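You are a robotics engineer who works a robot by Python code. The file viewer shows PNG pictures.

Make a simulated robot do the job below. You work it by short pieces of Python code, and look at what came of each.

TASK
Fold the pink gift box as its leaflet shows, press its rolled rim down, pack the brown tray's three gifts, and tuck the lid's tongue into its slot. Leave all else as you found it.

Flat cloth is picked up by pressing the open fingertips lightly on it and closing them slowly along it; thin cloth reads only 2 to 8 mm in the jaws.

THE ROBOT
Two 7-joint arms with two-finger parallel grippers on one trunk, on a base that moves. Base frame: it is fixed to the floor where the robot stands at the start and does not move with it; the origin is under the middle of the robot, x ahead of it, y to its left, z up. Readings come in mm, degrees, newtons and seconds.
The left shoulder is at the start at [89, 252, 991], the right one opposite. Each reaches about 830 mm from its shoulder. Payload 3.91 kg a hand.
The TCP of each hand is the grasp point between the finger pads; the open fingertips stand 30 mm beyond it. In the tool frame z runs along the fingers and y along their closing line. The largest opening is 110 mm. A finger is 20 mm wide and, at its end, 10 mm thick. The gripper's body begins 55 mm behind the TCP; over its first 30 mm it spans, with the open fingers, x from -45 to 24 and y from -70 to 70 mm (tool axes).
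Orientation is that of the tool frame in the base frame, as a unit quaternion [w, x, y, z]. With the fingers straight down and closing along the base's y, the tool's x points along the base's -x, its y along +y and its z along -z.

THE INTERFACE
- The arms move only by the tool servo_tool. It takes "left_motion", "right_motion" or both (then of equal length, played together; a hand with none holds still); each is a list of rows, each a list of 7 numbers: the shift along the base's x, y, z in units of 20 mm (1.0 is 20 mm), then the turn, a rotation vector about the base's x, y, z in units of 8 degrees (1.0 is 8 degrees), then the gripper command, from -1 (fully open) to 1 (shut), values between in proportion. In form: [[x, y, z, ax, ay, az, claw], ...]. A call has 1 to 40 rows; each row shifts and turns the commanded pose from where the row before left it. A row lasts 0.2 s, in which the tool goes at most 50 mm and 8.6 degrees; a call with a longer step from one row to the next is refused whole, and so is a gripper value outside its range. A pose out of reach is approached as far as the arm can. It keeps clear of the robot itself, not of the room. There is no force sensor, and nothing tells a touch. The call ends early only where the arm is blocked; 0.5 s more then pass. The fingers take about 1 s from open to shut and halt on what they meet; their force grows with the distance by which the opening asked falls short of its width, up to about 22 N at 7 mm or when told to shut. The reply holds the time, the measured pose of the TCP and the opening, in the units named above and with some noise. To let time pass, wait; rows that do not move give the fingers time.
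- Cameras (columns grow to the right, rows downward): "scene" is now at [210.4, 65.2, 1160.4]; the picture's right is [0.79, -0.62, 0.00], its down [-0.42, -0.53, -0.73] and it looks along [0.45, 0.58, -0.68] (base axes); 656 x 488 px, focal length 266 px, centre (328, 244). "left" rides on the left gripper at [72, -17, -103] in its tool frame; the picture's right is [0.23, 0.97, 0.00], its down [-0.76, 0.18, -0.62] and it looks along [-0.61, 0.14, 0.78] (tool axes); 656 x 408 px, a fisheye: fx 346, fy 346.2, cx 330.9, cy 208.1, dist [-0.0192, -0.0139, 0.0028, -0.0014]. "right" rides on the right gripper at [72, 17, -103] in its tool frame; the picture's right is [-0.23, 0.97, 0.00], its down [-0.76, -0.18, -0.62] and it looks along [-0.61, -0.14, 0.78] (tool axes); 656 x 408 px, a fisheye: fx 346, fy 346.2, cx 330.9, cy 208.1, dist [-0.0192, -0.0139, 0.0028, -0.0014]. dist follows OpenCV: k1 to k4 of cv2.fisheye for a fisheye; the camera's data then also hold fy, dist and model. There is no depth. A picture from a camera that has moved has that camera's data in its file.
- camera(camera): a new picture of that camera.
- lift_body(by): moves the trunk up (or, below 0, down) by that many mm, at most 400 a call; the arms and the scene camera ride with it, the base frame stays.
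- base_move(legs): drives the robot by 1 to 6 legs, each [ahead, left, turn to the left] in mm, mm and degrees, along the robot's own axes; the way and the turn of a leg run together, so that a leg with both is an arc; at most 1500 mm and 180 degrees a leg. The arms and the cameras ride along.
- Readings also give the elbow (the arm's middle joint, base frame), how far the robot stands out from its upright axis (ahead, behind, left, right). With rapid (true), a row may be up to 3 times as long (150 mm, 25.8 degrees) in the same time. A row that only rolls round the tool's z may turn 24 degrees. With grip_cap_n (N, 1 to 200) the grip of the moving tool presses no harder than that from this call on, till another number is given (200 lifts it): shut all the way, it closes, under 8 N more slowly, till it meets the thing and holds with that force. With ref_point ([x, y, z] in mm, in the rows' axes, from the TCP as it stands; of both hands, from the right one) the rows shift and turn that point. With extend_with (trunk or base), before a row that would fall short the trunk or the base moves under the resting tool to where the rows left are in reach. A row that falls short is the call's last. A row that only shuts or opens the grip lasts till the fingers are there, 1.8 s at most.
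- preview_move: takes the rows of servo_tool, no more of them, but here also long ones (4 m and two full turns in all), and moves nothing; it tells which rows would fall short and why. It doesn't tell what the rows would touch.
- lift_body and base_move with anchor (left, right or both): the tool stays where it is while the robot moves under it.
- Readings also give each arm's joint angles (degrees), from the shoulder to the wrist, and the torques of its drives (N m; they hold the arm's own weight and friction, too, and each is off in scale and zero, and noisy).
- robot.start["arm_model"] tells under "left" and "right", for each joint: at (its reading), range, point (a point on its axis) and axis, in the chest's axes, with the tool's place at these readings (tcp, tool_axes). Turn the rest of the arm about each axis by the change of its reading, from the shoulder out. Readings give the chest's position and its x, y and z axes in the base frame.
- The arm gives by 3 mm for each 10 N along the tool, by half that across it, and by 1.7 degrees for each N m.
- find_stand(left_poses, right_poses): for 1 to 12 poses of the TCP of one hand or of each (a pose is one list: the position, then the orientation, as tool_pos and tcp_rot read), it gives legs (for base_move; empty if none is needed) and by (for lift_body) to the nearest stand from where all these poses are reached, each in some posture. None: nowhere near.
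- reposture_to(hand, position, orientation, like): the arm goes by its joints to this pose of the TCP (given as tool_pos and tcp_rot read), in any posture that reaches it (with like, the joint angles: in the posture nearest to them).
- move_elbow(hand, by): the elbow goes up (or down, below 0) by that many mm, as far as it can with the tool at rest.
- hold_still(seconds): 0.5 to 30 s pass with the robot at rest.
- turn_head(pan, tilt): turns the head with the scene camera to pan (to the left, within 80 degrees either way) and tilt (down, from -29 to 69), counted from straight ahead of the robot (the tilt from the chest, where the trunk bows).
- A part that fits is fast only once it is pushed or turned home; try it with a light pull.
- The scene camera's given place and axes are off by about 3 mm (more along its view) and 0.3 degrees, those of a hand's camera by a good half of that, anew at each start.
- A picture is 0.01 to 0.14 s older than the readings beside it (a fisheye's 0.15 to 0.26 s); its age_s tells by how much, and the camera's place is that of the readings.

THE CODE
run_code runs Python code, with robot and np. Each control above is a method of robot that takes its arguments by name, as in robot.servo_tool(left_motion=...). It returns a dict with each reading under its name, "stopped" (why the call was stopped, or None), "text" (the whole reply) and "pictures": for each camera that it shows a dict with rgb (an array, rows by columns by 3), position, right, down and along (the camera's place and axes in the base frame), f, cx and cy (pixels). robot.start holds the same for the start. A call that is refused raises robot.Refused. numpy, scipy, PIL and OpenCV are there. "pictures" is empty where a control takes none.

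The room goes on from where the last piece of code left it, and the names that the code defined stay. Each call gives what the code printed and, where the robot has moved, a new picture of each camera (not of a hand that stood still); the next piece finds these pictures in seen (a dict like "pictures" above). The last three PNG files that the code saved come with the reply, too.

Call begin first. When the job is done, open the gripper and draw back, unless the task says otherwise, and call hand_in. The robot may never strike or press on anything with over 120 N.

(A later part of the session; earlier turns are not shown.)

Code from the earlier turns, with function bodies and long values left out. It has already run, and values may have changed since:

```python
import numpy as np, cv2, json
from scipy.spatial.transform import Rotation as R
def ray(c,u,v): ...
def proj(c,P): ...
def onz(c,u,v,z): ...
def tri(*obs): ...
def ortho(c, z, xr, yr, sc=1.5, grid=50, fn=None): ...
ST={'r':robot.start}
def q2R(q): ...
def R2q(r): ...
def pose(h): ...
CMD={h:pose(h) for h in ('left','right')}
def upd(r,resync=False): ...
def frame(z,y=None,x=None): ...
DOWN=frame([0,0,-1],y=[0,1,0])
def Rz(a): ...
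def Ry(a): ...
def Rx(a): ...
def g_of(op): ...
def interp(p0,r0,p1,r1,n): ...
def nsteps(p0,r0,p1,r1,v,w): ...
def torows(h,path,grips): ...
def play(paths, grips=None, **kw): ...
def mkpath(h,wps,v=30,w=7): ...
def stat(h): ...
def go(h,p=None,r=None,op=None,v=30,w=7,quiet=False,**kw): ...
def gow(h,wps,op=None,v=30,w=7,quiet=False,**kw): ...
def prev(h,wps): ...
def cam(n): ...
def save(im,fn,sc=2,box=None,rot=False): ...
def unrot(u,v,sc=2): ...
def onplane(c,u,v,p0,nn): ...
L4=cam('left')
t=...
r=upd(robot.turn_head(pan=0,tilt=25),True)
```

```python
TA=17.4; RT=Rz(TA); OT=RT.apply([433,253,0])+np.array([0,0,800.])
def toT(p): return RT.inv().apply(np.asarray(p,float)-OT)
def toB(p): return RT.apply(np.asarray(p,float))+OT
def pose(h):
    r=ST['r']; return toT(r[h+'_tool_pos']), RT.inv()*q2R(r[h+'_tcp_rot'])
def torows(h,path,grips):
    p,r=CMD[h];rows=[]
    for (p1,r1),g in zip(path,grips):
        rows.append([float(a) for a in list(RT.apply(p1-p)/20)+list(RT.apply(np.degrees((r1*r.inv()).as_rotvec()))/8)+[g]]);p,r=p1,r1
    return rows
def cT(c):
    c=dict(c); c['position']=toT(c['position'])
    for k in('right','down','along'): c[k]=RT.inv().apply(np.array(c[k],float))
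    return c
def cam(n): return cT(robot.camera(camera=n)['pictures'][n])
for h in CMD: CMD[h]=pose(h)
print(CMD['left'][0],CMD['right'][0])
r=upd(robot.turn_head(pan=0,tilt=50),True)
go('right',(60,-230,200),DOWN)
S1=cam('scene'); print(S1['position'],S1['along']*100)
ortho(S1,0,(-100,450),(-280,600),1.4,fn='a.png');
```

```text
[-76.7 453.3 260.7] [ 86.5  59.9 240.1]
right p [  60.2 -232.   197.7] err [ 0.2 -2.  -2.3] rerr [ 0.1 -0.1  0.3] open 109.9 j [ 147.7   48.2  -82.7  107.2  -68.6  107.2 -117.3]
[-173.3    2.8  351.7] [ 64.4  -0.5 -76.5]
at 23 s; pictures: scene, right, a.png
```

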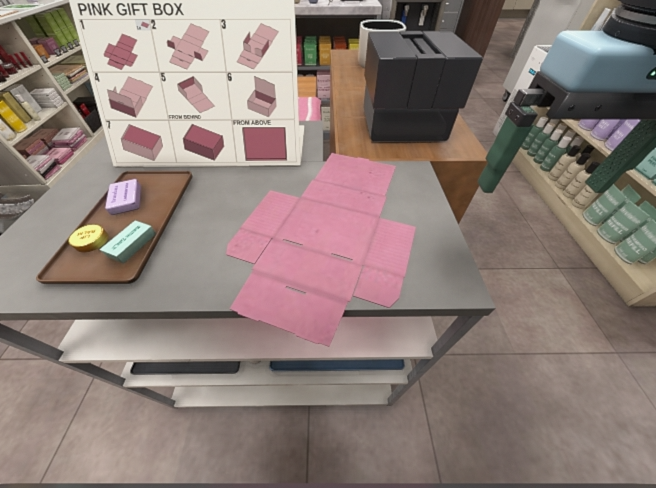

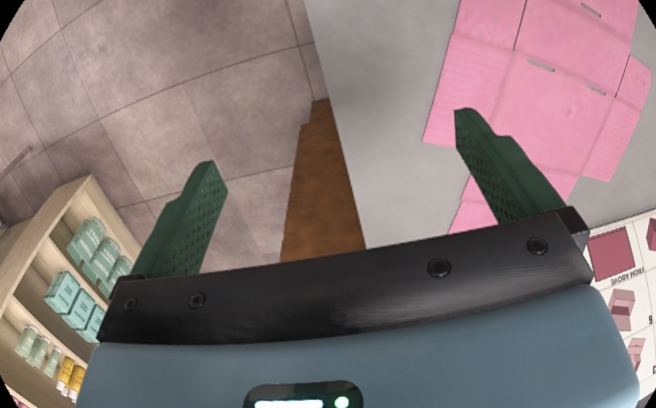

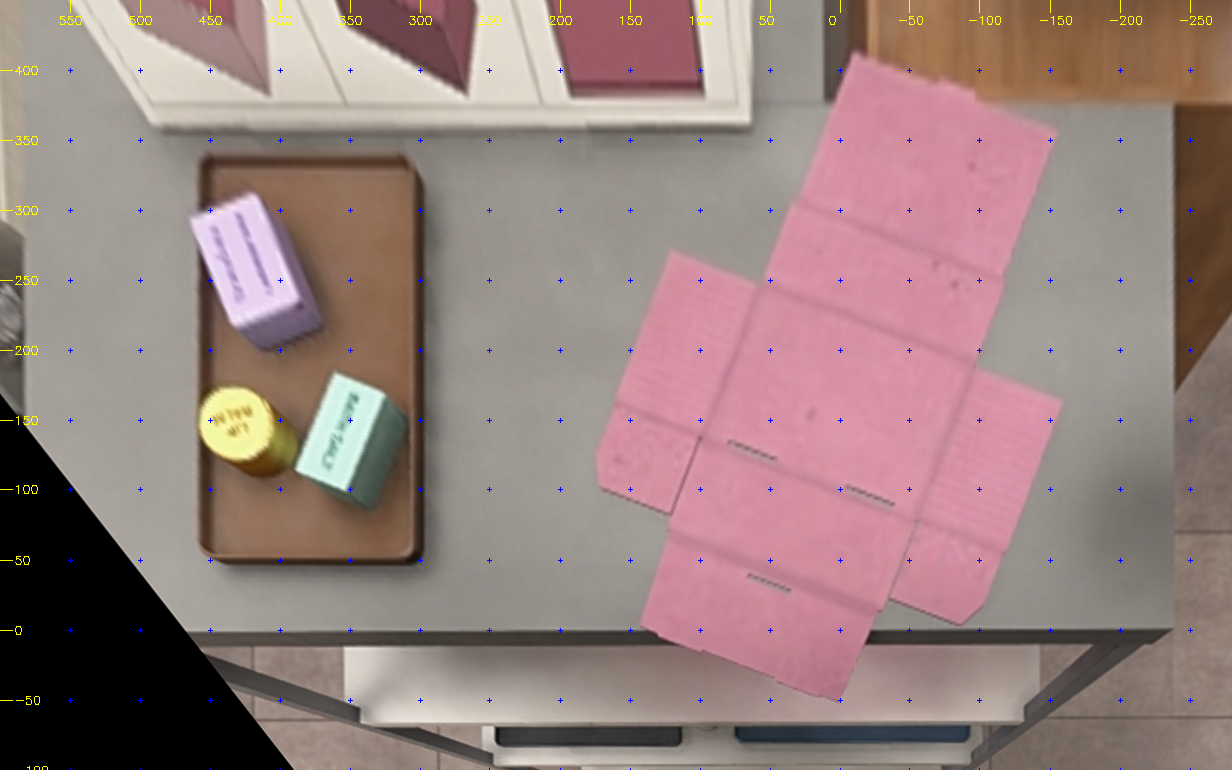

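```python
rb=Rz(-8)*DOWN
shots=[]
for p in [(-10,40,75),(80,20,75),(170,0,75),(290,-50,85)]:
    go('right',(p[0],p[1],p[2]+ (60 if not shots else 0)),rb,quiet=True) if not shots else None
    go('right',p,rb); robot.hold_still(seconds=0.5)
    shots.append(cam('right'))
for i,f in zip((0,1,3),('a.png','b.png','c.png')): save(shots[i],f,2,box=(0,0,656,270),rot=True)
```

```text
right p [-10.4  39.7  74.9] err [-0.4 -0.3 -0.1] rerr [ 0.1 -0.   0.2] open 109.9 j [141.4   8.4 -92.  107.  -75.4  85.8 -74.8]
right p [79.3 19.7 75.4] err [-0.7 -0.3  0.4] rerr [0.  0.1 0.1] open 109.9 j [139.6  10.1 -93.8  92.1 -76.7  88.  -91.3]
right p [169.3  -0.6  72.7] err [-0.7 -0.6 -2.3] rerr [0.  0.1 0.2] open 109.9 j [ 137.1    7.4  -94.2   71.7  -78.7   90.7 -108.6]
right p [283.8 -47.3  82.5] err [-6.2  2.7 -2.5] rerr [0.1 0.1 0.4] open 109.9 j [ 134.4  -11.5  -95.    14.5  -81.3   96.1 -146.5]
at 32 s; pictures: scene, right, a.png, b.png, c.png
```

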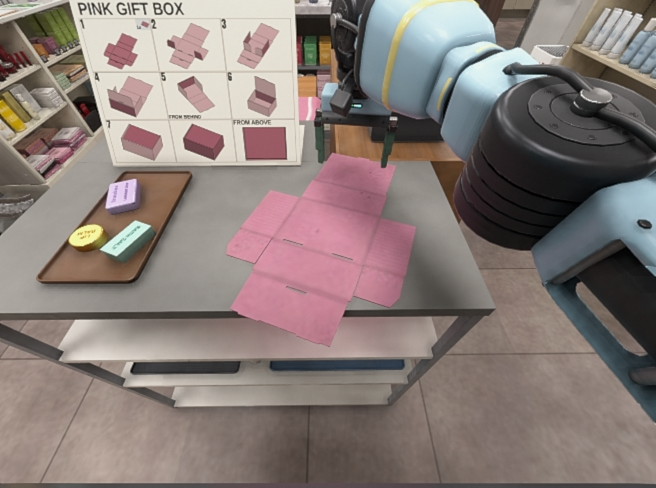

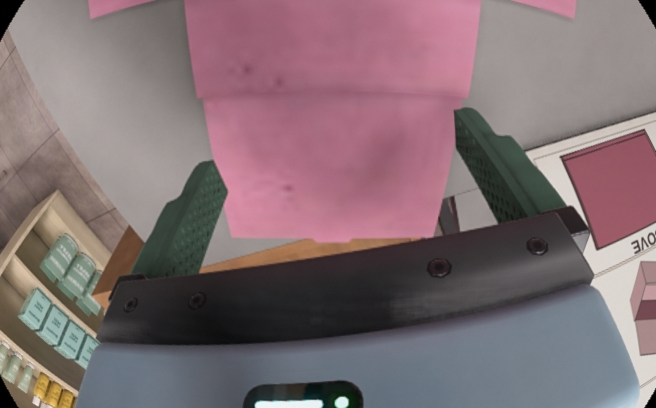

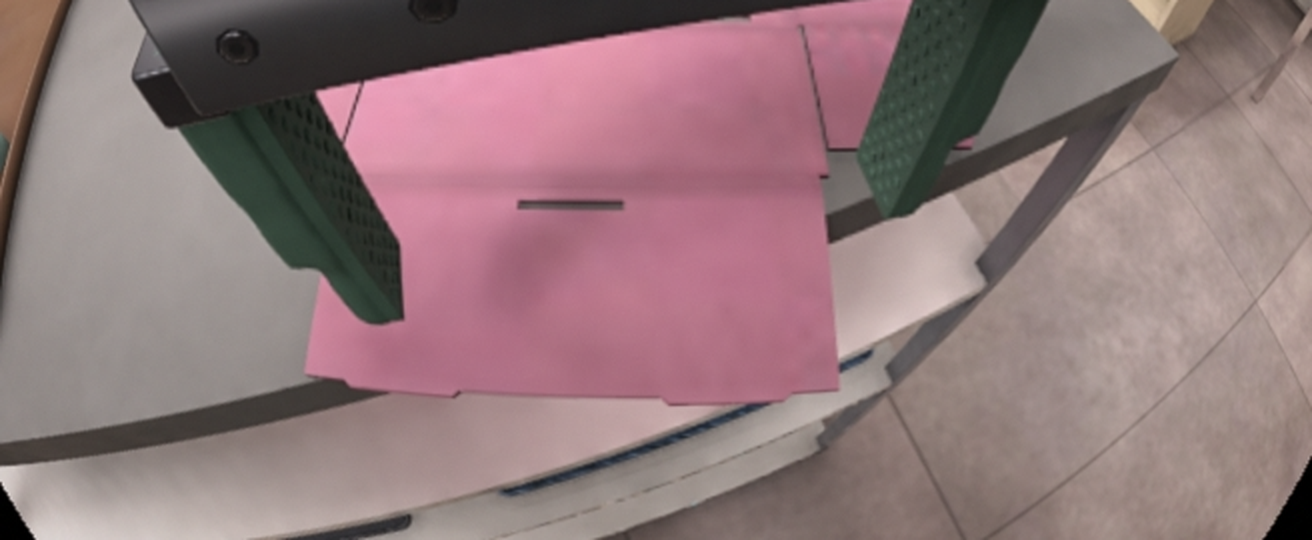

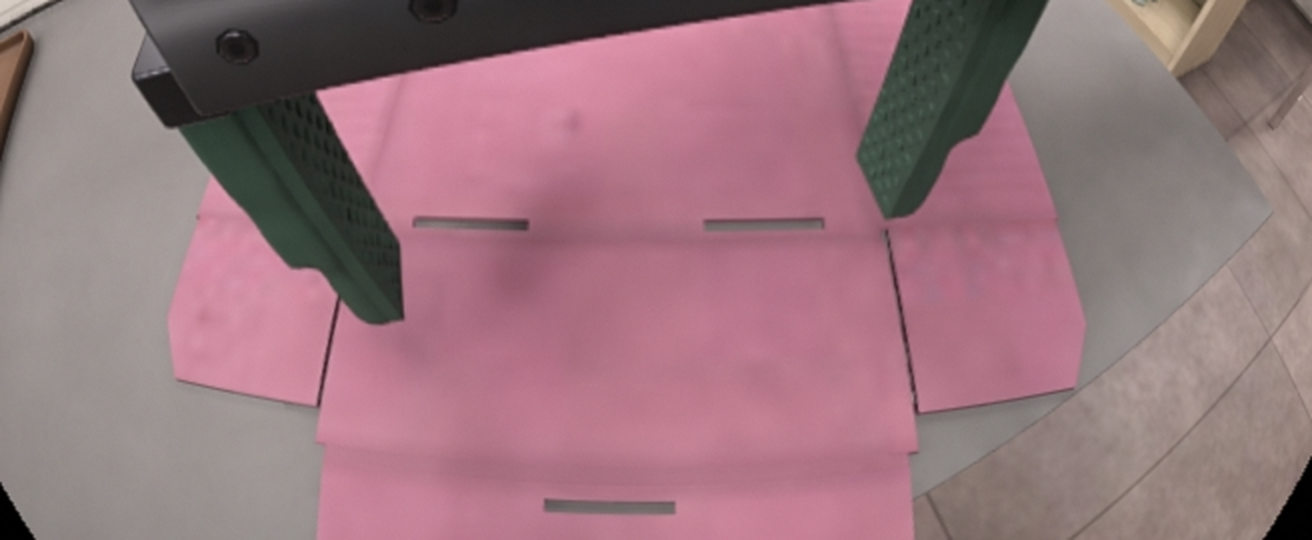

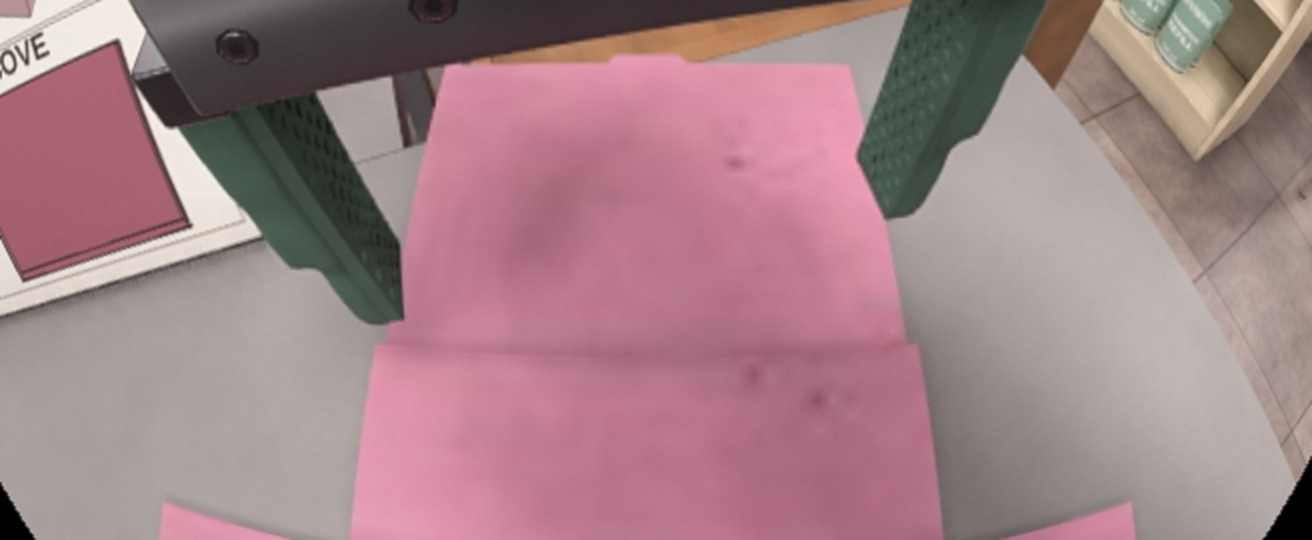

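```python
go('right',(100,-100,110),rb)
def camF(c,org,yaw):
    Rr=Rz(yaw).inv(); c=dict(c); c['position']=Rr.apply(c['position']-np.array(org,float))
    for k in('right','down','along'): c[k]=Rr.apply(c[k])
    return c
B0=((107,19,0),-20.8)
ortho(camF(shots[0],*B0),1,(-160,20),(-170,170),3.6,grid=20,fn='a.png');
ortho(camF(shots[1],*B0),1,(-100,80),(-170,170),3.6,grid=20,fn='b.png');
ortho(camF(shots[3],*B0),1,(110,320),(-170,170),3.6,grid=20,fn='c.png');
```

```text
right p [ 92.5 -97.7 107.6] err [-7.5  2.3 -2.4] rerr [ 0.2 -0.2  0.2] open 109.9 j [141.7  28.4 -92.  101.4 -75.6  92.5 -99.5]
at 34 s; pictures: scene, right, a.png, b.png, c.png
```

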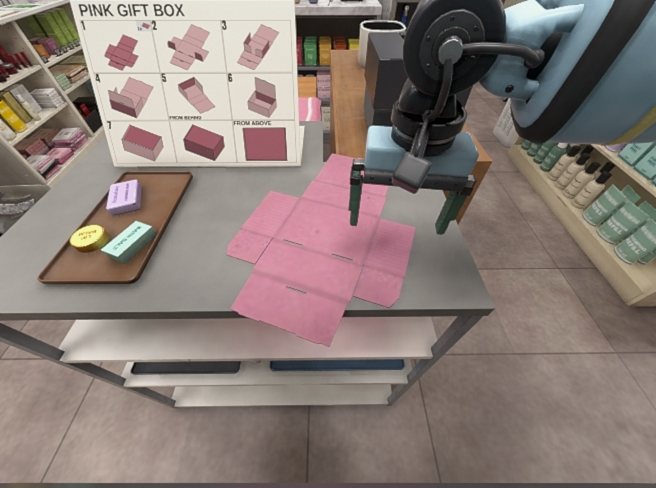

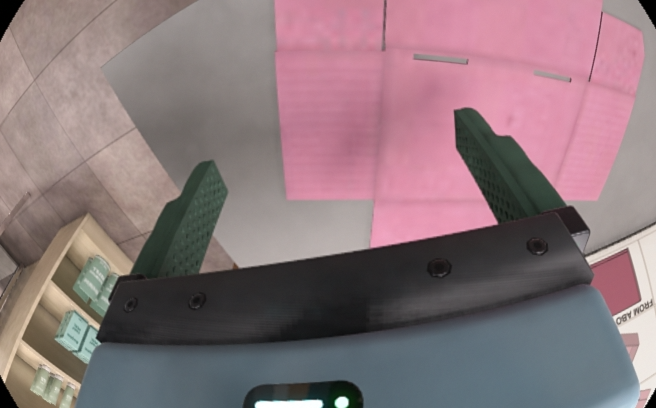

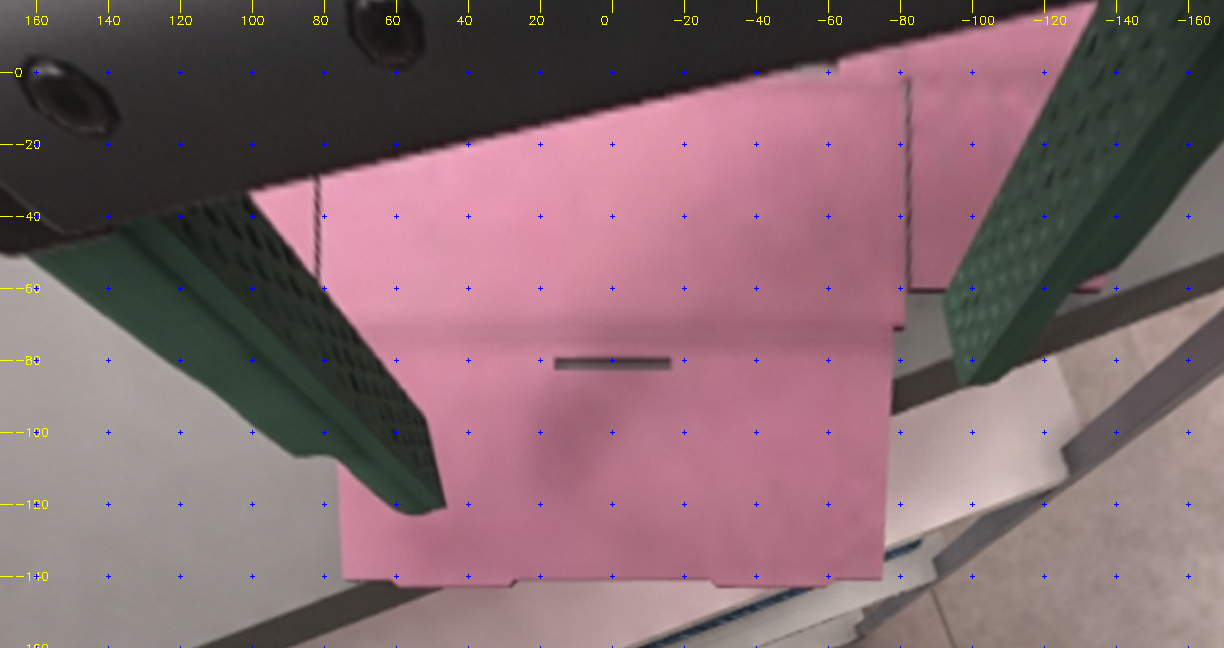

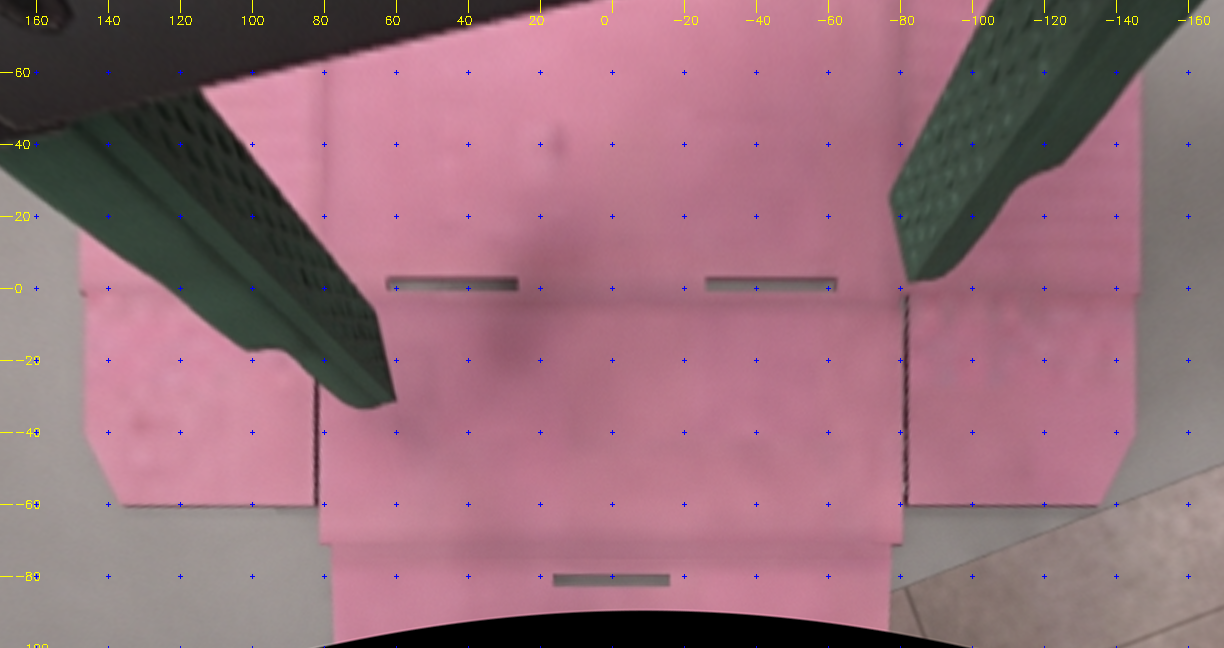

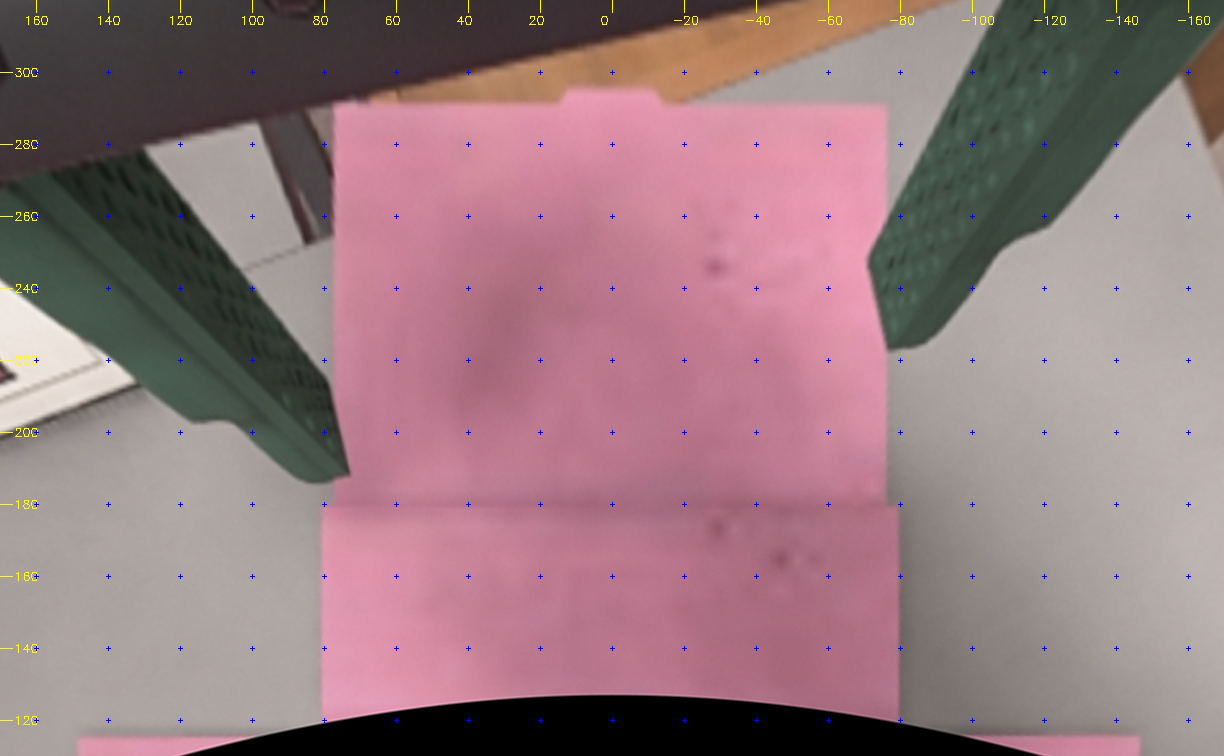

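```python
for h in CMD: CMD[h]=pose(h)
print(toT(ST['r']['chest position']), ST['r']['chest axes'])
r=upd(robot.lift_body(by=140),True)
print(r['text']); print(toT(r['chest position']))
S2=cam('scene'); print(S2['position'],S2['along']*100)
```

```text
[-337.5    2.6  205.9] [[0.773, 0.237, -0.5885], [-0.2931, 0.9561, 0.0], [0.5627, 0.1725, 0.8085]]
clock: 36.3
left_tool_pos: [129.5, 781.4, 1199.1]
left_tcp_rot: [0.002, -0.149, 0.989, -0.001]
left_opening: 109.9
left_joint angles: [43.9, 121.0, 9.0, 108.5, 127.8, -102.8, 21.1]
left_joint torques: [4.64, 12.4, 6.67, -3.76, 0.07, 0.02, 0.06]
left_elbow: [-165.4, 775.1, 1300.9]
right_tool_pos: [456.2, 304.9, 1047.9]
right_tcp_rot: [0.004, -0.085, 0.996, 0.002]
right_opening: 109.9
right_joint angles: [120.9, 25.3, -74.8, 95.5, -85.8, 106.0, -101.5]
right_joint torques: [17.35, 0.47, 8.17, 0.01, 0.12, 0.21, 0.07]
right_elbow: [413.4, 9.6, 1148.0]
trunk travel left (down, up): [-389.0, 125.0]
robot x, y, heading: [-54.0, 252.2, 16.9]
stands out: [549.0, 295.0, 612.0, 439.0]
chest position: [-7.8, 266.5, 1134.4]
chest axes: [[0.846, 0.2593, -0.4659], [-0.2931, 0.9561, 0.0], [0.4454, 0.1365, 0.8849]]
head pan, tilt: [-0.1, 49.9]
[-360.7    3.6  334.4]
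[-213.4    2.9  493.9] [ 64.4  -0.5 -76.5]
at 36 s; pictures: scene, right, left
```

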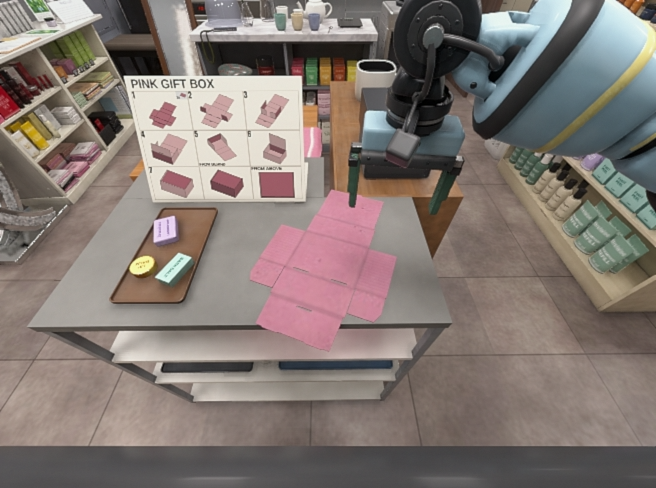

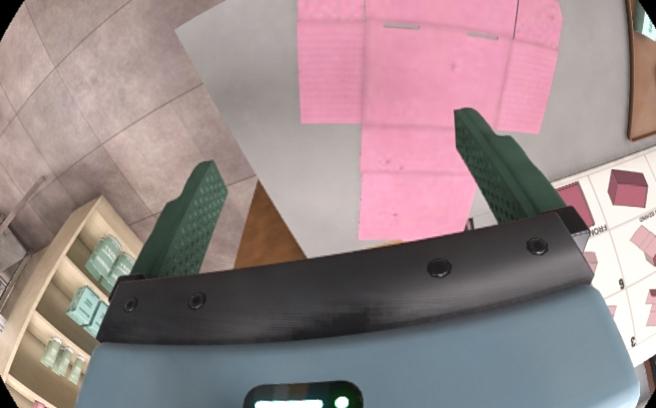

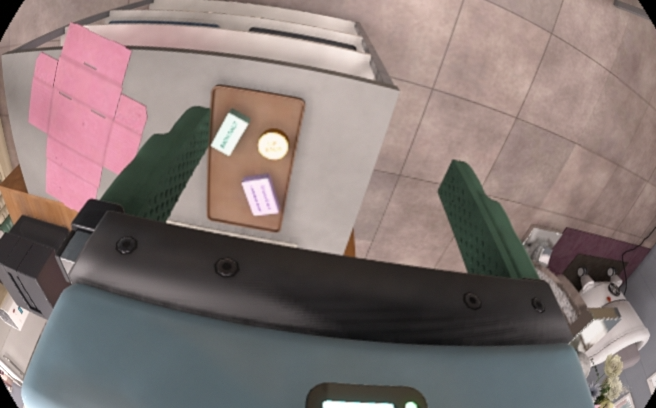

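```python
from scipy.optimize import least_squares
AM=robot.start['arm_model']
def chestT(dx=0,dy=0,dz=0):
    r=ST['r']; A=np.array(r['chest axes']).T
    return toT(r['chest position'])+np.array([dx,dy,dz]), RT.inv().as_matrix()@A
def rotm(a,t):
    K=np.array([[0,-a[2],a[1]],[a[2],0,-a[0]],[-a[1],a[0],0]]);return np.eye(3)+np.sin(t)*K+(1-np.cos(t))*K@K
def fk(h,q,ch=None):
    m=AM[h];cp,cR=ch or chestT()
    Rm=cR.copy();t=cp.copy();pts=[]
    for i in range(7):
        a=np.array(m['axis'][i]);a=a/np.linalg.norm(a);p=np.array(m['point'][i])
        pts.append(Rm@p+t)
        Ri=rotm(a,np.radians(q[i]-m['at'][i]))
        t=t+Rm@(p-Ri@p);Rm=Rm@Ri
    return Rm@np.array(m['tcp'])+t, Rm@np.array(m['tool_axes']).T, np.array(pts)
for h in('left','right'):
    p,M,pts=fk(h,ST['r'][h+'_joint angles']);print(p,pose(h)[0],np.degrees((R.from_matrix(M)*pose(h)[1].inv()).magnitude()),pts[3],toT(ST['r'][h+'_elbow']))
def ik(h,p,r,q0=None,ch=None,wm=0.02):
    rg=np.array(AM[h]['range']);mid=rg.mean(1);half=(rg[:,1]-rg[:,0])/2
    q0=np.clip(np.array(ST['r'][h+'_joint angles'] if q0 is None else q0,float),rg[:,0]+1,rg[:,1]-1)
    Mt=r.as_matrix();ch=ch or chestT()
    def f(q):
        pp,M,_=fk(h,q,ch)
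        return np.r_[pp-p,100*(M-Mt).ravel(),wm*30*((q-mid)/half)**4]
    s_=least_squares(f,q0,bounds=(rg[:,0],rg[:,1]),max_nfev=80)
    q=s_.x;pp,M,pts=fk(h,q,ch)
    return q,np.linalg.norm(pp-p)+np.abs(M-Mt).max()*57,np.min(np.minimum(q-rg[:,0],rg[:,1]-q)),pts
def tcp_from_tip(tip,r): return np.array(tip,float)-r.apply([0,0,30])
cands={
 'ear0':((-70,-110,-15),Ry(-45)*DOWN),
 'ear1':((-10,-110,40),Ry(-45)*DOWN),
 'ear0y':((-70,-110,-15),Rz(30)*Ry(-45)*DOWN),
 'side0':((-20,-130,-15),Rz(90)*Ry(-45)*DOWN),
 'side1':((20,-70,50),Rz(90)*Ry(-45)*DOWN),
 'front0':((-150,0,-15),Ry(-45)*DOWN),
 'front0y':((-150,-30,-15),Rz(40)*Ry(-45)*DOWN),
 'front1':((20,0,70),Ry(-45)*DOWN),
 'hold':((40,0,0),Rz(90)*DOWN),
 'hold2':((70,-80,30),DOWN),
 'hold3':((70,-80,30),Ry(25)*DOWN),
 'drag':((160,0,0),Rz(-20)*DOWN)}
for dx in (0,-100,-180):
    print('dx',dx)
    for k,(tip,r) in cands.items():
        q,e,mg,pts=ik('right',tcp_from_tip(tip,r),r,ch=chestT(dx))
        print('  ',k,'err %.1f margin %.0f'%(e,mg),q.round(0),'elbow',pts[3].round(0))
```

```text
[-75.7 453.1 399. ] [-75.8 453.9 399.1] 0.08358230651959273 [-360.   538.5  501.8] [-359.   536.1  500.9]
[ 93.  -98.2 247.8] [ 93.5 -98.5 247.9] 0.17580776212208024 [ -33.  -366.5  350. ] [ -35.6 -367.5  348. ]
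dx 0
   ear0 err 0.0 margin 1 [ 119.    3. -142.  143. -155.  101.  -25.] elbow [ -11. -252.  311.]
   ear1 err 0.0 margin 1 [ 123.   21. -127.  143. -152.   95.  -47.] elbow [ -25. -346.  336.]
   ear0y err 18.9 margin 0 [  10.   27.  -25.  144. -164.   69. -172.] elbow [-411. -389.   29.]
   side0 err 14.5 margin 0 [ 131.   48. -147.  124. -127.    2. -172.] elbow [-112. -486.  356.]
   side1 err 5.1 margin 0 [ 142.   34. -147.  118. -164.  -11. -118.] elbow [ -76. -423.  420.]
   front0 err 0.0 margin 2 [ 109.  -20. -130.  133. -137.  113.  -19.] elbow [ -45. -114.  261.]
   front0y err 24.9 margin 0 [ 121.  -18. -147.  144. -164.   95.  -35.] elbow [ -32. -131.  318.]
   front1 err 0.0 margin 17 [ 130.    3. -119.  127. -134.   89.  -47.] elbow [ -15. -239.  379.]
   hold err 11.6 margin 0 [ 130.    6. -123.  102.  -90.   57. -172.] elbow [ -15. -261.  381.]
   hold2 err 0.0 margin 36 [ 116.   25. -101.  101.  -94.   79. -104.] elbow [ -32. -365.  310.]
   hold3 err 0.0 margin 26 [ 116.   17. -104.   75.  -67.   89. -125.] elbow [ -18. -317.  307.]
   drag err 0.0 margin 28 [111.   5. -98.  65. -93.  79. -99.] elbow [ -14. -248.  279.]
dx -100
   ear0 err 0.0 margin 3 [ 114.   24. -127.  132. -161.   88.  -55.] elbow [-134. -366.  286.]
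   ear1 err 0.0 margin 12 [ 117.   31. -116.  128. -152.   83.  -69.] elbow [-145. -396.  309.]
   ear0y err 0.5 margin 0 [  40.   38.  -44.  133. -164.   70. -150.] elbow [-368. -437.   60.]
   side0 err 7.3 margin 0 [ 130.   37. -147.   99. -164.  -24. -127.] elbow [-171. -437.  361.]
   side1 err 3.6 margin 0 [ 139.   25. -147.   95. -164.  -28. -112.] elbow [-149. -378.  413.]
   front0 err 0.0 margin 16 [ 117.   -7. -128.  127. -143.   98.  -33.] elbow [-117. -185.  301.]
   front0y err 8.4 margin 0 [  54.   37.  -68.  138. -164.   73. -140.] elbow [-312. -430.   78.]
   front1 err 0.0 margin 27 [ 124.   10. -114.  112. -137.   81.  -66.] elbow [-113. -282.  349.]
   hold err 30.1 margin 0 [ 134.    1. -132.   90.  -90.   46. -172.] elbow [-119. -232.  398.]
   hold2 err 0.0 margin 35 [ 115.   17.  -99.   74.  -90.   80. -123.] elbow [-118. -318.  304.]
   hold3 err 0.0 margin 14 [ 111.   -4. -102.   25.  -70.  101. -151.] elbow [-117. -199.  282.]
   drag err 10.5 margin 6 [ 107.  -17.  -83.   11. -103.   78. -132.] elbow [-140. -123.  271.]
dx -180
   ear0 err 0.0 margin 6 [ 111.   29. -118.  119. -158.   77.  -69.] elbow [-225. -388.  275.]
   ear1 err 0.0 margin 16 [ 115.   30. -110.  112. -148.   73.  -80.] elbow [-225. -394.  300.]
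   ear0y err 0.0 margin 8 [  80.   46.  -81.  120. -156.   55. -126.] elbow [-324. -470.  176.]
   side0 err 4.6 margin 0 [ 127.   27. -147.   77. -164.  -38. -120.] elbow [-222. -389.  348.]
   side1 err 2.6 margin 0 [ 133.   18. -147.   71. -164.  -43. -108.] elbow [-207. -335.  383.]
   front0 err 0.0 margin 18 [ 117.    2. -125.  119. -146.   88.  -48.] elbow [-191. -237.  302.]
   front0y err 0.0 margin 1 [  78.   39.  -86.  128. -163.   62. -125.] elbow [-312. -436.  148.]
   front1 err 0.0 margin 27 [ 121.   11. -111.   96. -137.   72.  -79.] elbow [-192. -284.  331.]
   hold err 45.3 margin 0 [ 134.   -5. -141.   78.  -90.   36. -172.] elbow [-201. -205.  395.]
   hold2 err 0.0 margin 26 [ 112.    3.  -95.   40.  -89.   82. -143.] elbow [-192. -237.  291.]
   hold3 err 38.6 margin 9 [ 110.   -9.  -85.   11.  -91.   93. -160.] elbow [-202. -170.  284.]
   drag err 53.2 margin 8 [ 107.  -15.  -88.   11.  -98.   63. -134.] elbow [-215. -136.  269.]
at 36 s; pictures: none, as the robot has not moved
```

```python
FLIP=Rz(180)
def ikall(h,p,r,ch=None,seeds=None):
    seeds=seeds or [(60,70,-20,100,a,b,c) for a in(-110,0,110) for b in(-60,60) for c in(-100,0,100)]
    out=[]
    for s0 in seeds:
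        q,e,mg,pts=ik(h,p,r,s0,ch,wm=0.03)
        if e<0.5 and not any(np.abs(q-o[0]).max()<15 for o in out): out.append((q,mg,pts))
    return sorted(out,key=lambda o:-o[1])
import time;t0=time.time()
for dx in (-80,):
    for k,(tip,r) in cands.items():
        for nm,rr in(('',r),('flip',r*FLIP)):
            o=ikall('right',tcp_from_tip(tip,rr),rr,chestT(dx))
            print(k,nm,' | '.join('m%.0f %s el%s'%(mg,q.round(0).astype(int),pts[3].round(0).astype(int)) for q,mg,pts in o[:2]))
print(time.time()-t0)
```

```text
ear0  m10 [ 31  19 -46 134 -18 -92  45] el[-388 -334    4] | m10 [ 20   7 -35 134 -24 -86  29] el[-444 -269   -8]
ear0 flip m10 [ 15  -1 -31 134 154  82  21] el[-471 -228   -5] | m10 [  47   29  -62  134  -10  -97 -116] el[-315 -389   42]
ear1  m13 [ 101   35 -100  131   22  -92  100] el[-149 -415  238] | m13 [ 74  33 -73 131  11 -99  77] el[-206 -409  129]
ear1 flip m13 [ 104   34 -103  131   23  -91  -78] el[-144 -413  249] | m13 [  74   33  -72  131   11  -99 -104] el[-208 -408  126]
ear0y  m7 [ 47  45 -56 137  12 -69  42] el[-327 -467   91] | m7 [ 25  26 -30 137  13 -75  14] el[-412 -381   19]
ear0y flip m7 [  78   51  -90  137    9  -64 -113] el[-249 -491  177] | m7 [  59   49  -70  137   11  -67 -127] el[-293 -483  127]
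side0  m41 [ 64  46 -50 103  92 -64 -55] el[-264 -474  138] | m41 [ 87  53 -82 103 -74  47 122] el[-231 -498  215]
side0 flip m41 [ 75  51 -66 103  99 -55 124] el[-247 -491  178] | m41 [ 65  47 -51 103  92 -64 125] el[-263 -476  140]
side1  m45 [ 78  38 -55  99  91 -67 -45] el[-202 -436  161] | m42 [103  44 -91  99 -69  47 130] el[-174 -460  259]
side1 flip m45 [ 90  43 -73  99 -79  56 -46] el[-187 -454  212] | m40 [ 115   43 -107   99  -57   38  -56] el[-162 -454  305]
front0  m15 [  16   -2  -58  129  134   90 -140] el[-477 -213   -3] | m15 [ 13  -3 -56 129 -47 -88  37] el[-490 -204    1]
front0 flip m15 [ 11  -5 -55 129 132  85  35] el[-505 -193    6] | m15 [  20    1  -60  129  -44  -94 -137] el[-457 -225   -7]
front0y  m3 [ 43  35 -66 141   3 -76  37] el[-338 -417   49] | m3 [ 21  21 -44 141   2 -77  11] el[-443 -346    6]
front0y flip m3 [  61   39  -83  141    3  -75 -126] el[-271 -435   94] | m3 [  1  -8 -25 141   1 -78 153] el[-547 -188   20]
front1  m25 [ 115   13 -106  115   37  -90  109] el[ -95 -296  301] | m25 [ 122   11 -112  115 -139   85  -65] el[ -93 -285  337]
front1 flip m23 [ 118   12 -108  115 -141   88  112] el[ -93 -292  318] | m18 [102  15 -93 115  29 -97 -82] el[-108 -307  236]
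hold  m32 [109   9 -96  77  83 -81 -21] el[ -95 -272  273] | m13 [108   9 -95  77 -98  82 159] el[ -96 -273  268]
hold flip m32 [111   9 -99  77 -94  78 -21] el[ -94 -271  283] | m15 [100   9 -83  77  72 -90 157] el[-105 -272  229]
hold2  m35 [ 115   19  -99   80  -91   80 -119] el[-101 -331  306] | m30 [ 127   15 -117   80  104  -67   60] el[ -99 -313  362]
hold2 flip m35 [115  19 -99  80 -91  80  61] el[-101 -331  306] | m34 [ 114   19  -97   80   88  -81 -119] el[-102 -332  300]
hold3  m18 [ 114    3 -104   42  -67   97 -143] el[ -92 -242  293] | m17 [ 113    4 -102   42  111  -98   38] el[ -92 -242  290]
hold3 flip m19 [ 115    3 -107   42  -64   96   37] el[ -92 -241  298] | m16 [ 112    4 -100   42  109  -99 -142] el[ -93 -243  287]
drag  
drag flip 
122.52088952064514
at 36 s; pictures: none, as the robot has not moved
```

```python
def repost(h,p,r,like=None):
    kw={} if like is None else {'like':[float(a) for a in like]}
    res=upd(robot.reposture_to(hand=h,position=[float(a) for a in toB(p)],orientation=R2q(RT*r),**kw),True); stat(h); return res
p=np.array([60,-130,230.]);
q,e,mg,pts=ik('right',p,DOWN,(110,30,-80,100,95,-85,50));print(q,e,mg,pts[3])
repost('right',p,DOWN,q)
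```

```text
[135.6  34.  -95.8 106.3 105.4 -90.   71.2] 0.0031852582628094806 24.989499762281696 [ -66.1 -411.5  412. ]
right p [  61.2 -131.4  229.5] err [0. 0. 0.] rerr [0. 0. 0.] open 109.9 j [133.5  34.1 -93.1 106.3 104.  -92.1  71.8]
at 42 s; pictures: scene, right
```

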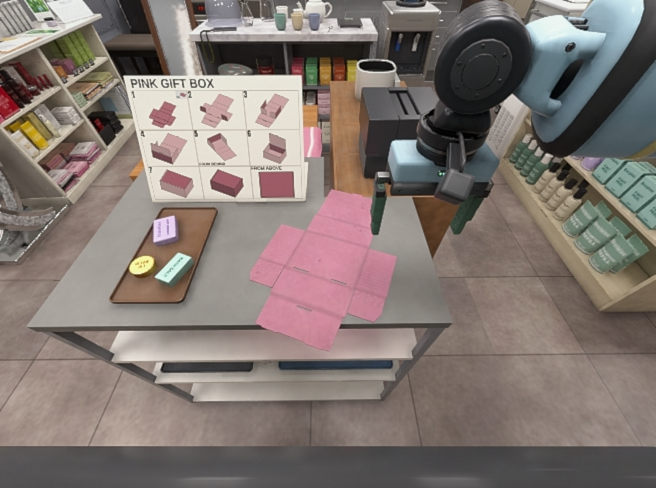

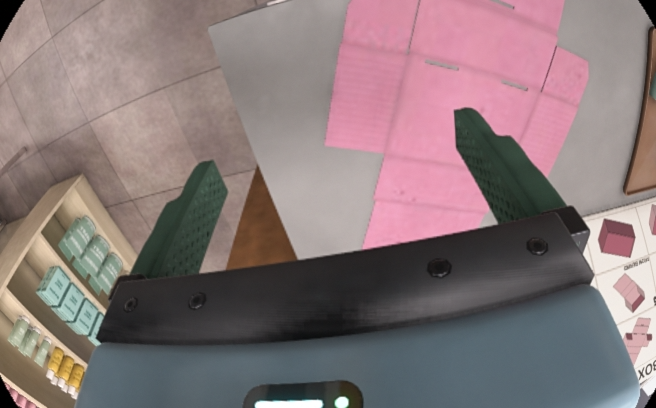

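```python
def BT(p,B): return Rz(B[1]).apply(np.array(p,float))+np.array(B[0],float)
def sync(h): CMD[h]=pose(h)
def fine(h,p,r=None,n=2,**kw):
    # free-air move, then correct on the measured pose
    r=r if r is not None else CMD[h][1]
    go(h,p,r,quiet=True,**kw)
    for i in range(n):
        pm,rm=pose(h)
        if np.linalg.norm(pm-np.array(p))<0.7 and np.degrees((rm*r.inv()).magnitude())<0.4: break
        sync(h); go(h,p,r,quiet=True)
    stat(h)
rd=Rz(-20.8)*DOWN
pc=BT((50,0,0),B0)
go('right',pc+[0,0,90],rd,op=80)
fine('right',pc+[0,0,38],rd,v=15)
for z in range(37,27,-1):
    go('right',pc+[0,0,z],quiet=True); p,_=pose('right')
    print(z,p,np.array(ST['r']['right_joint torques']),toT(ST['r']['chest position']))
    if p[2]-z>1.6: break
```

```text
right p [153.    3.4  92.1] err [-0.8  2.2  2.1] rerr [0.  0.1 0.1] open 80.0 j [118.7   5.9 -99.4  69.8  94.2 -81.6  83.9]
right p [153.5  -0.4  36. ] err [-0.3 -1.7 -2. ] rerr [ 0.2 -0.4 -0.3] open 80.0 j [ 114.7    5.3 -102.7   68.4   91.4  -76.4   84.1]
37 [153.4   0.7  36.3] [18.7  0.6  7.3  0.3 -0.   0.2  0.1] [-360.9    3.5  332.9]
36 [153.2   1.9  36.2] [18.6 -0.3  7.2  0.   0.   0.2  0. ] [-360.9    3.5  332.9]
35 [153.2   2.   36.2] [18.9 -0.2  7.3  0.1  0.1  0.1  0. ] [-360.9    3.5  332.9]
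34 [152.1   0.4  34.7] [18.7 -0.4  7.1 -0.2  0.   0.2  0. ] [-360.9    3.5  332.9]
33 [153.2   1.4  34. ] [18.7  0.5  6.9  0.5  0.   0.2  0. ] [-360.9    3.5  332.9]
32 [152.7   1.   31.7] [18.1 -0.4  6.8 -0.2  0.   0.1 -0. ] [-361.     3.5  332.9]
31 [152.7   1.   31.6] [16.4 -0.5  6.1 -0.  -0.1  0.2 -0. ] [-361.2    3.5  333. ]
30 [152.7   1.   31.5] [15.2 -0.6  5.3 -0.2 -0.1  0.4  0. ] [-361.3    3.5  333. ]
29 [152.7   1.   31.4] [14.4 -0.5  5.3 -0.1 -0.1  0.5  0. ] [-361.4    3.4  333. ]
at 50 s; pictures: scene, right
```

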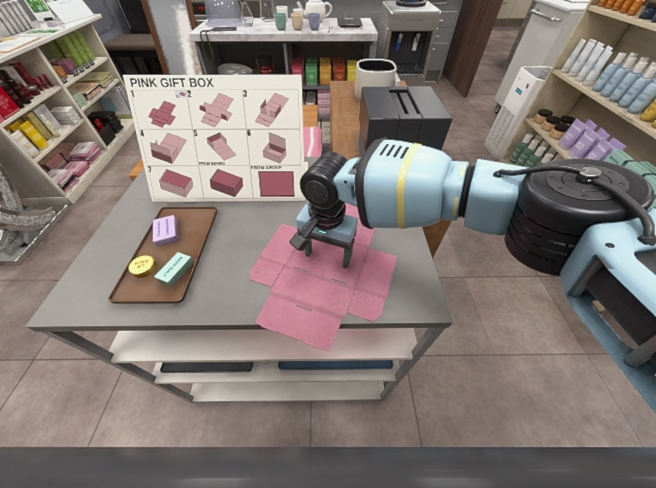

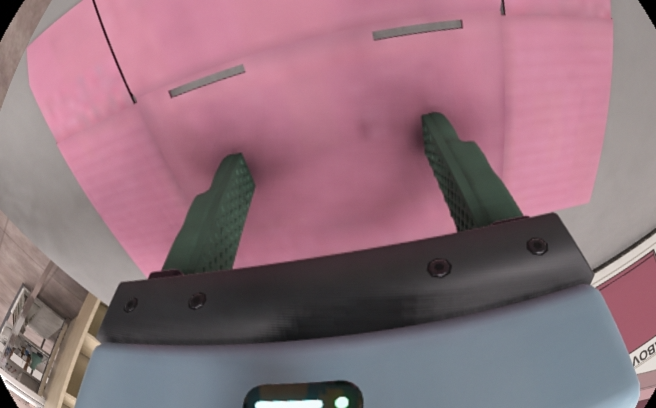

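```python
gow('right',[((90,1,29),rd),((24,0,29),DOWN)],v=8,w=2.5)
print(np.array(ST['r']['right_joint torques']))
go('right',(24,0,75),v=15)
robot.hold_still(seconds=0.5)
Rr=cam('right');S=cam('scene')
ortho(Rr,1.5,(-80,120),(-180,180),3.4,grid=20,fn='a.png');
ortho(S,1.5,(-200,320),(-250,250),2,grid=50,fn='b.png');
```

```text
right p [24.6 -0.4 31.6] err [ 0.6 -0.4  2.6] rerr [-0.  -0.2 -0.5] open 79.9 j [ 115.9   12.5 -106.   100.5   84.9  -74.3   89.1]
[10.7 -0.2  4.   2.2  0.7  0.1 -0. ]
right p [22.7 -0.6 73.9] err [-1.3 -0.6 -1.1] rerr [ 0.   0.  -0.4] open 80.0 j [ 120.2   13.4 -103.2  102.6   89.4  -77.1   89.1]
at 56 s; pictures: scene, right, a.png, b.png
```

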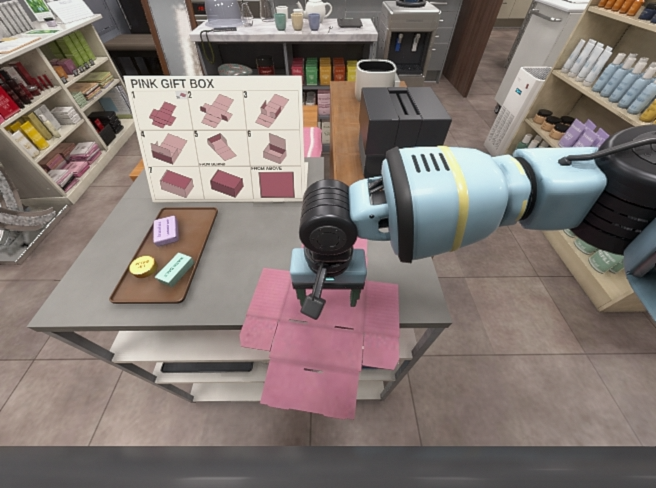

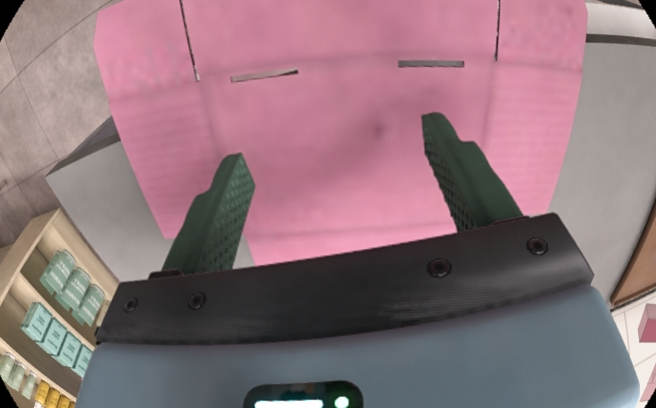

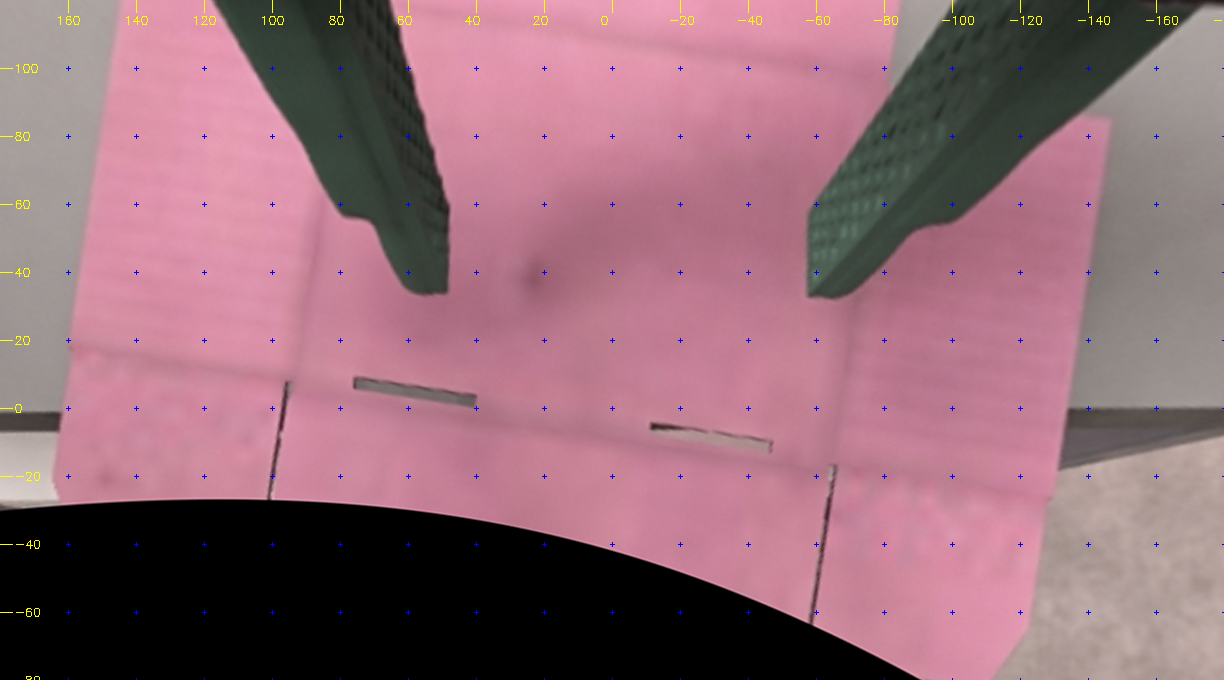

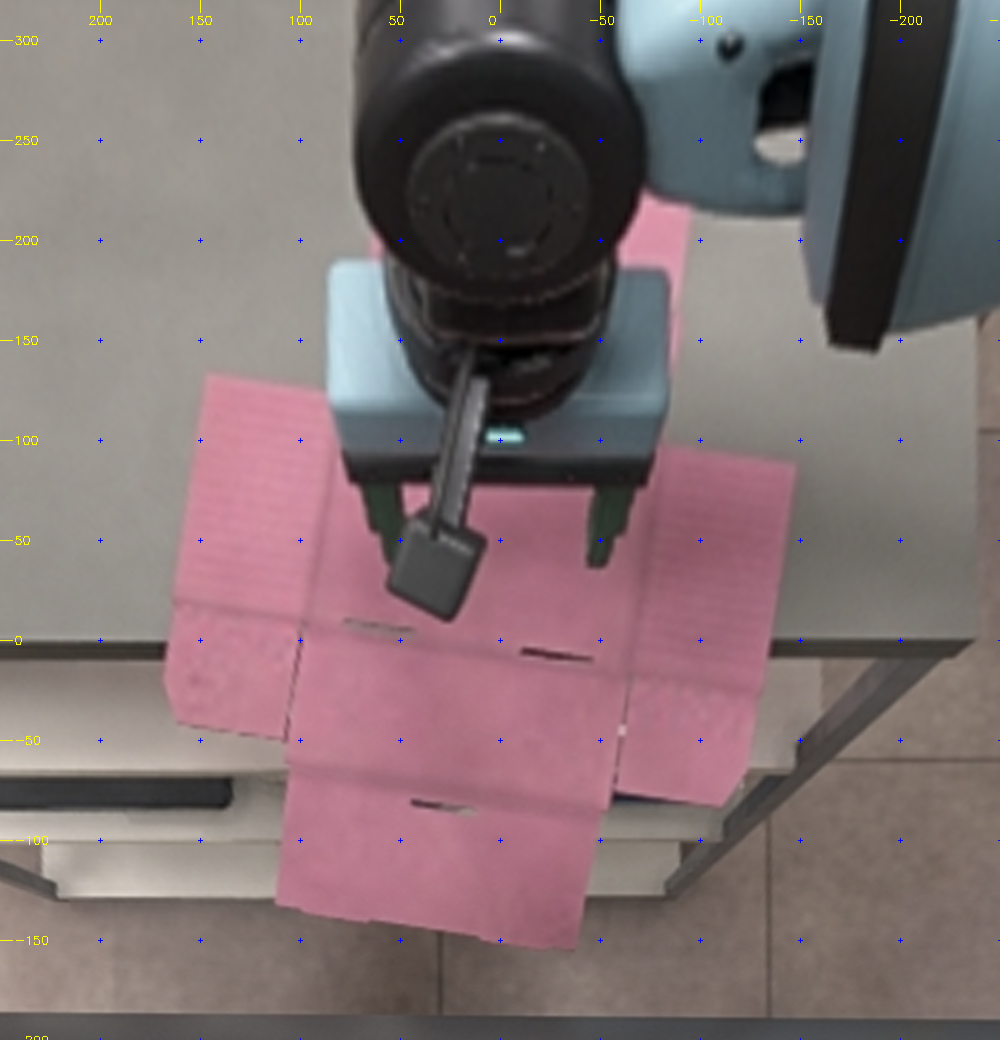

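```python
B=((-3,14.5,0),-8.6)
rd=Rz(B[1])*DOWN; pc=BT((55,0,0),B)
go('right',pc+[0,0,45],rd); go('right',pc+[0,0,29.5],v=5)
print(np.array(ST['r']['right_joint torques']))
go('right',(28,0,29.5),DOWN,v=4,w=1.2)
print(np.array(ST['r']['right_joint torques']))
go('right',(28,0,45),v=8); go('right',(5,0,80),v=20)
robot.hold_still(seconds=0.5)
Rr=cam('right');S=cam('scene')
ortho(Rr,1.5,(-80,120),(-180,180),3.4,grid=20,fn='a.png');
```

```text
right p [51.   7.1 44.3] err [-0.4  0.8 -0.7] rerr [-0.  -0.1 -0.3] open 80.0 j [ 116.7   10.8 -104.4   94.5   87.5  -75.7   92.8]
right p [50.9  7.1 31.5] err [-0.5  0.8  2. ] rerr [ 0.  -0.5 -0.3] open 79.9 j [ 115.4   10.7 -105.    94.    86.1  -74.9   92.7]
[13.  -1.1  5.9  0.8  0.3  0.5  0.1]
right p [28.3  1.2 31.9] err [0.3 1.2 2.4] rerr [ 0.1 -0.6 -0.4] open 80.0 j [ 116.3   12.2 -106.3   99.9   85.1  -73.8   88.6]
[11.6 -0.2  4.4  1.5  0.5 -0.1 -0.1]
right p [26.6  0.8 43.6] err [-1.4  0.8 -1.4] rerr [ 0.2 -0.4 -0.3] open 79.9 j [ 117.3   12.6 -105.2  100.8   86.2  -75.    88.6]
right p [ 2.4  1.8 76.6] err [-2.6  1.8 -3.4] rerr [ 0.2 -0.4 -0.3] open 79.9 j [ 120.2   13.7 -102.5  106.9   88.4  -77.8   93. ]
at 62 s; pictures: scene, right, a.png
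```

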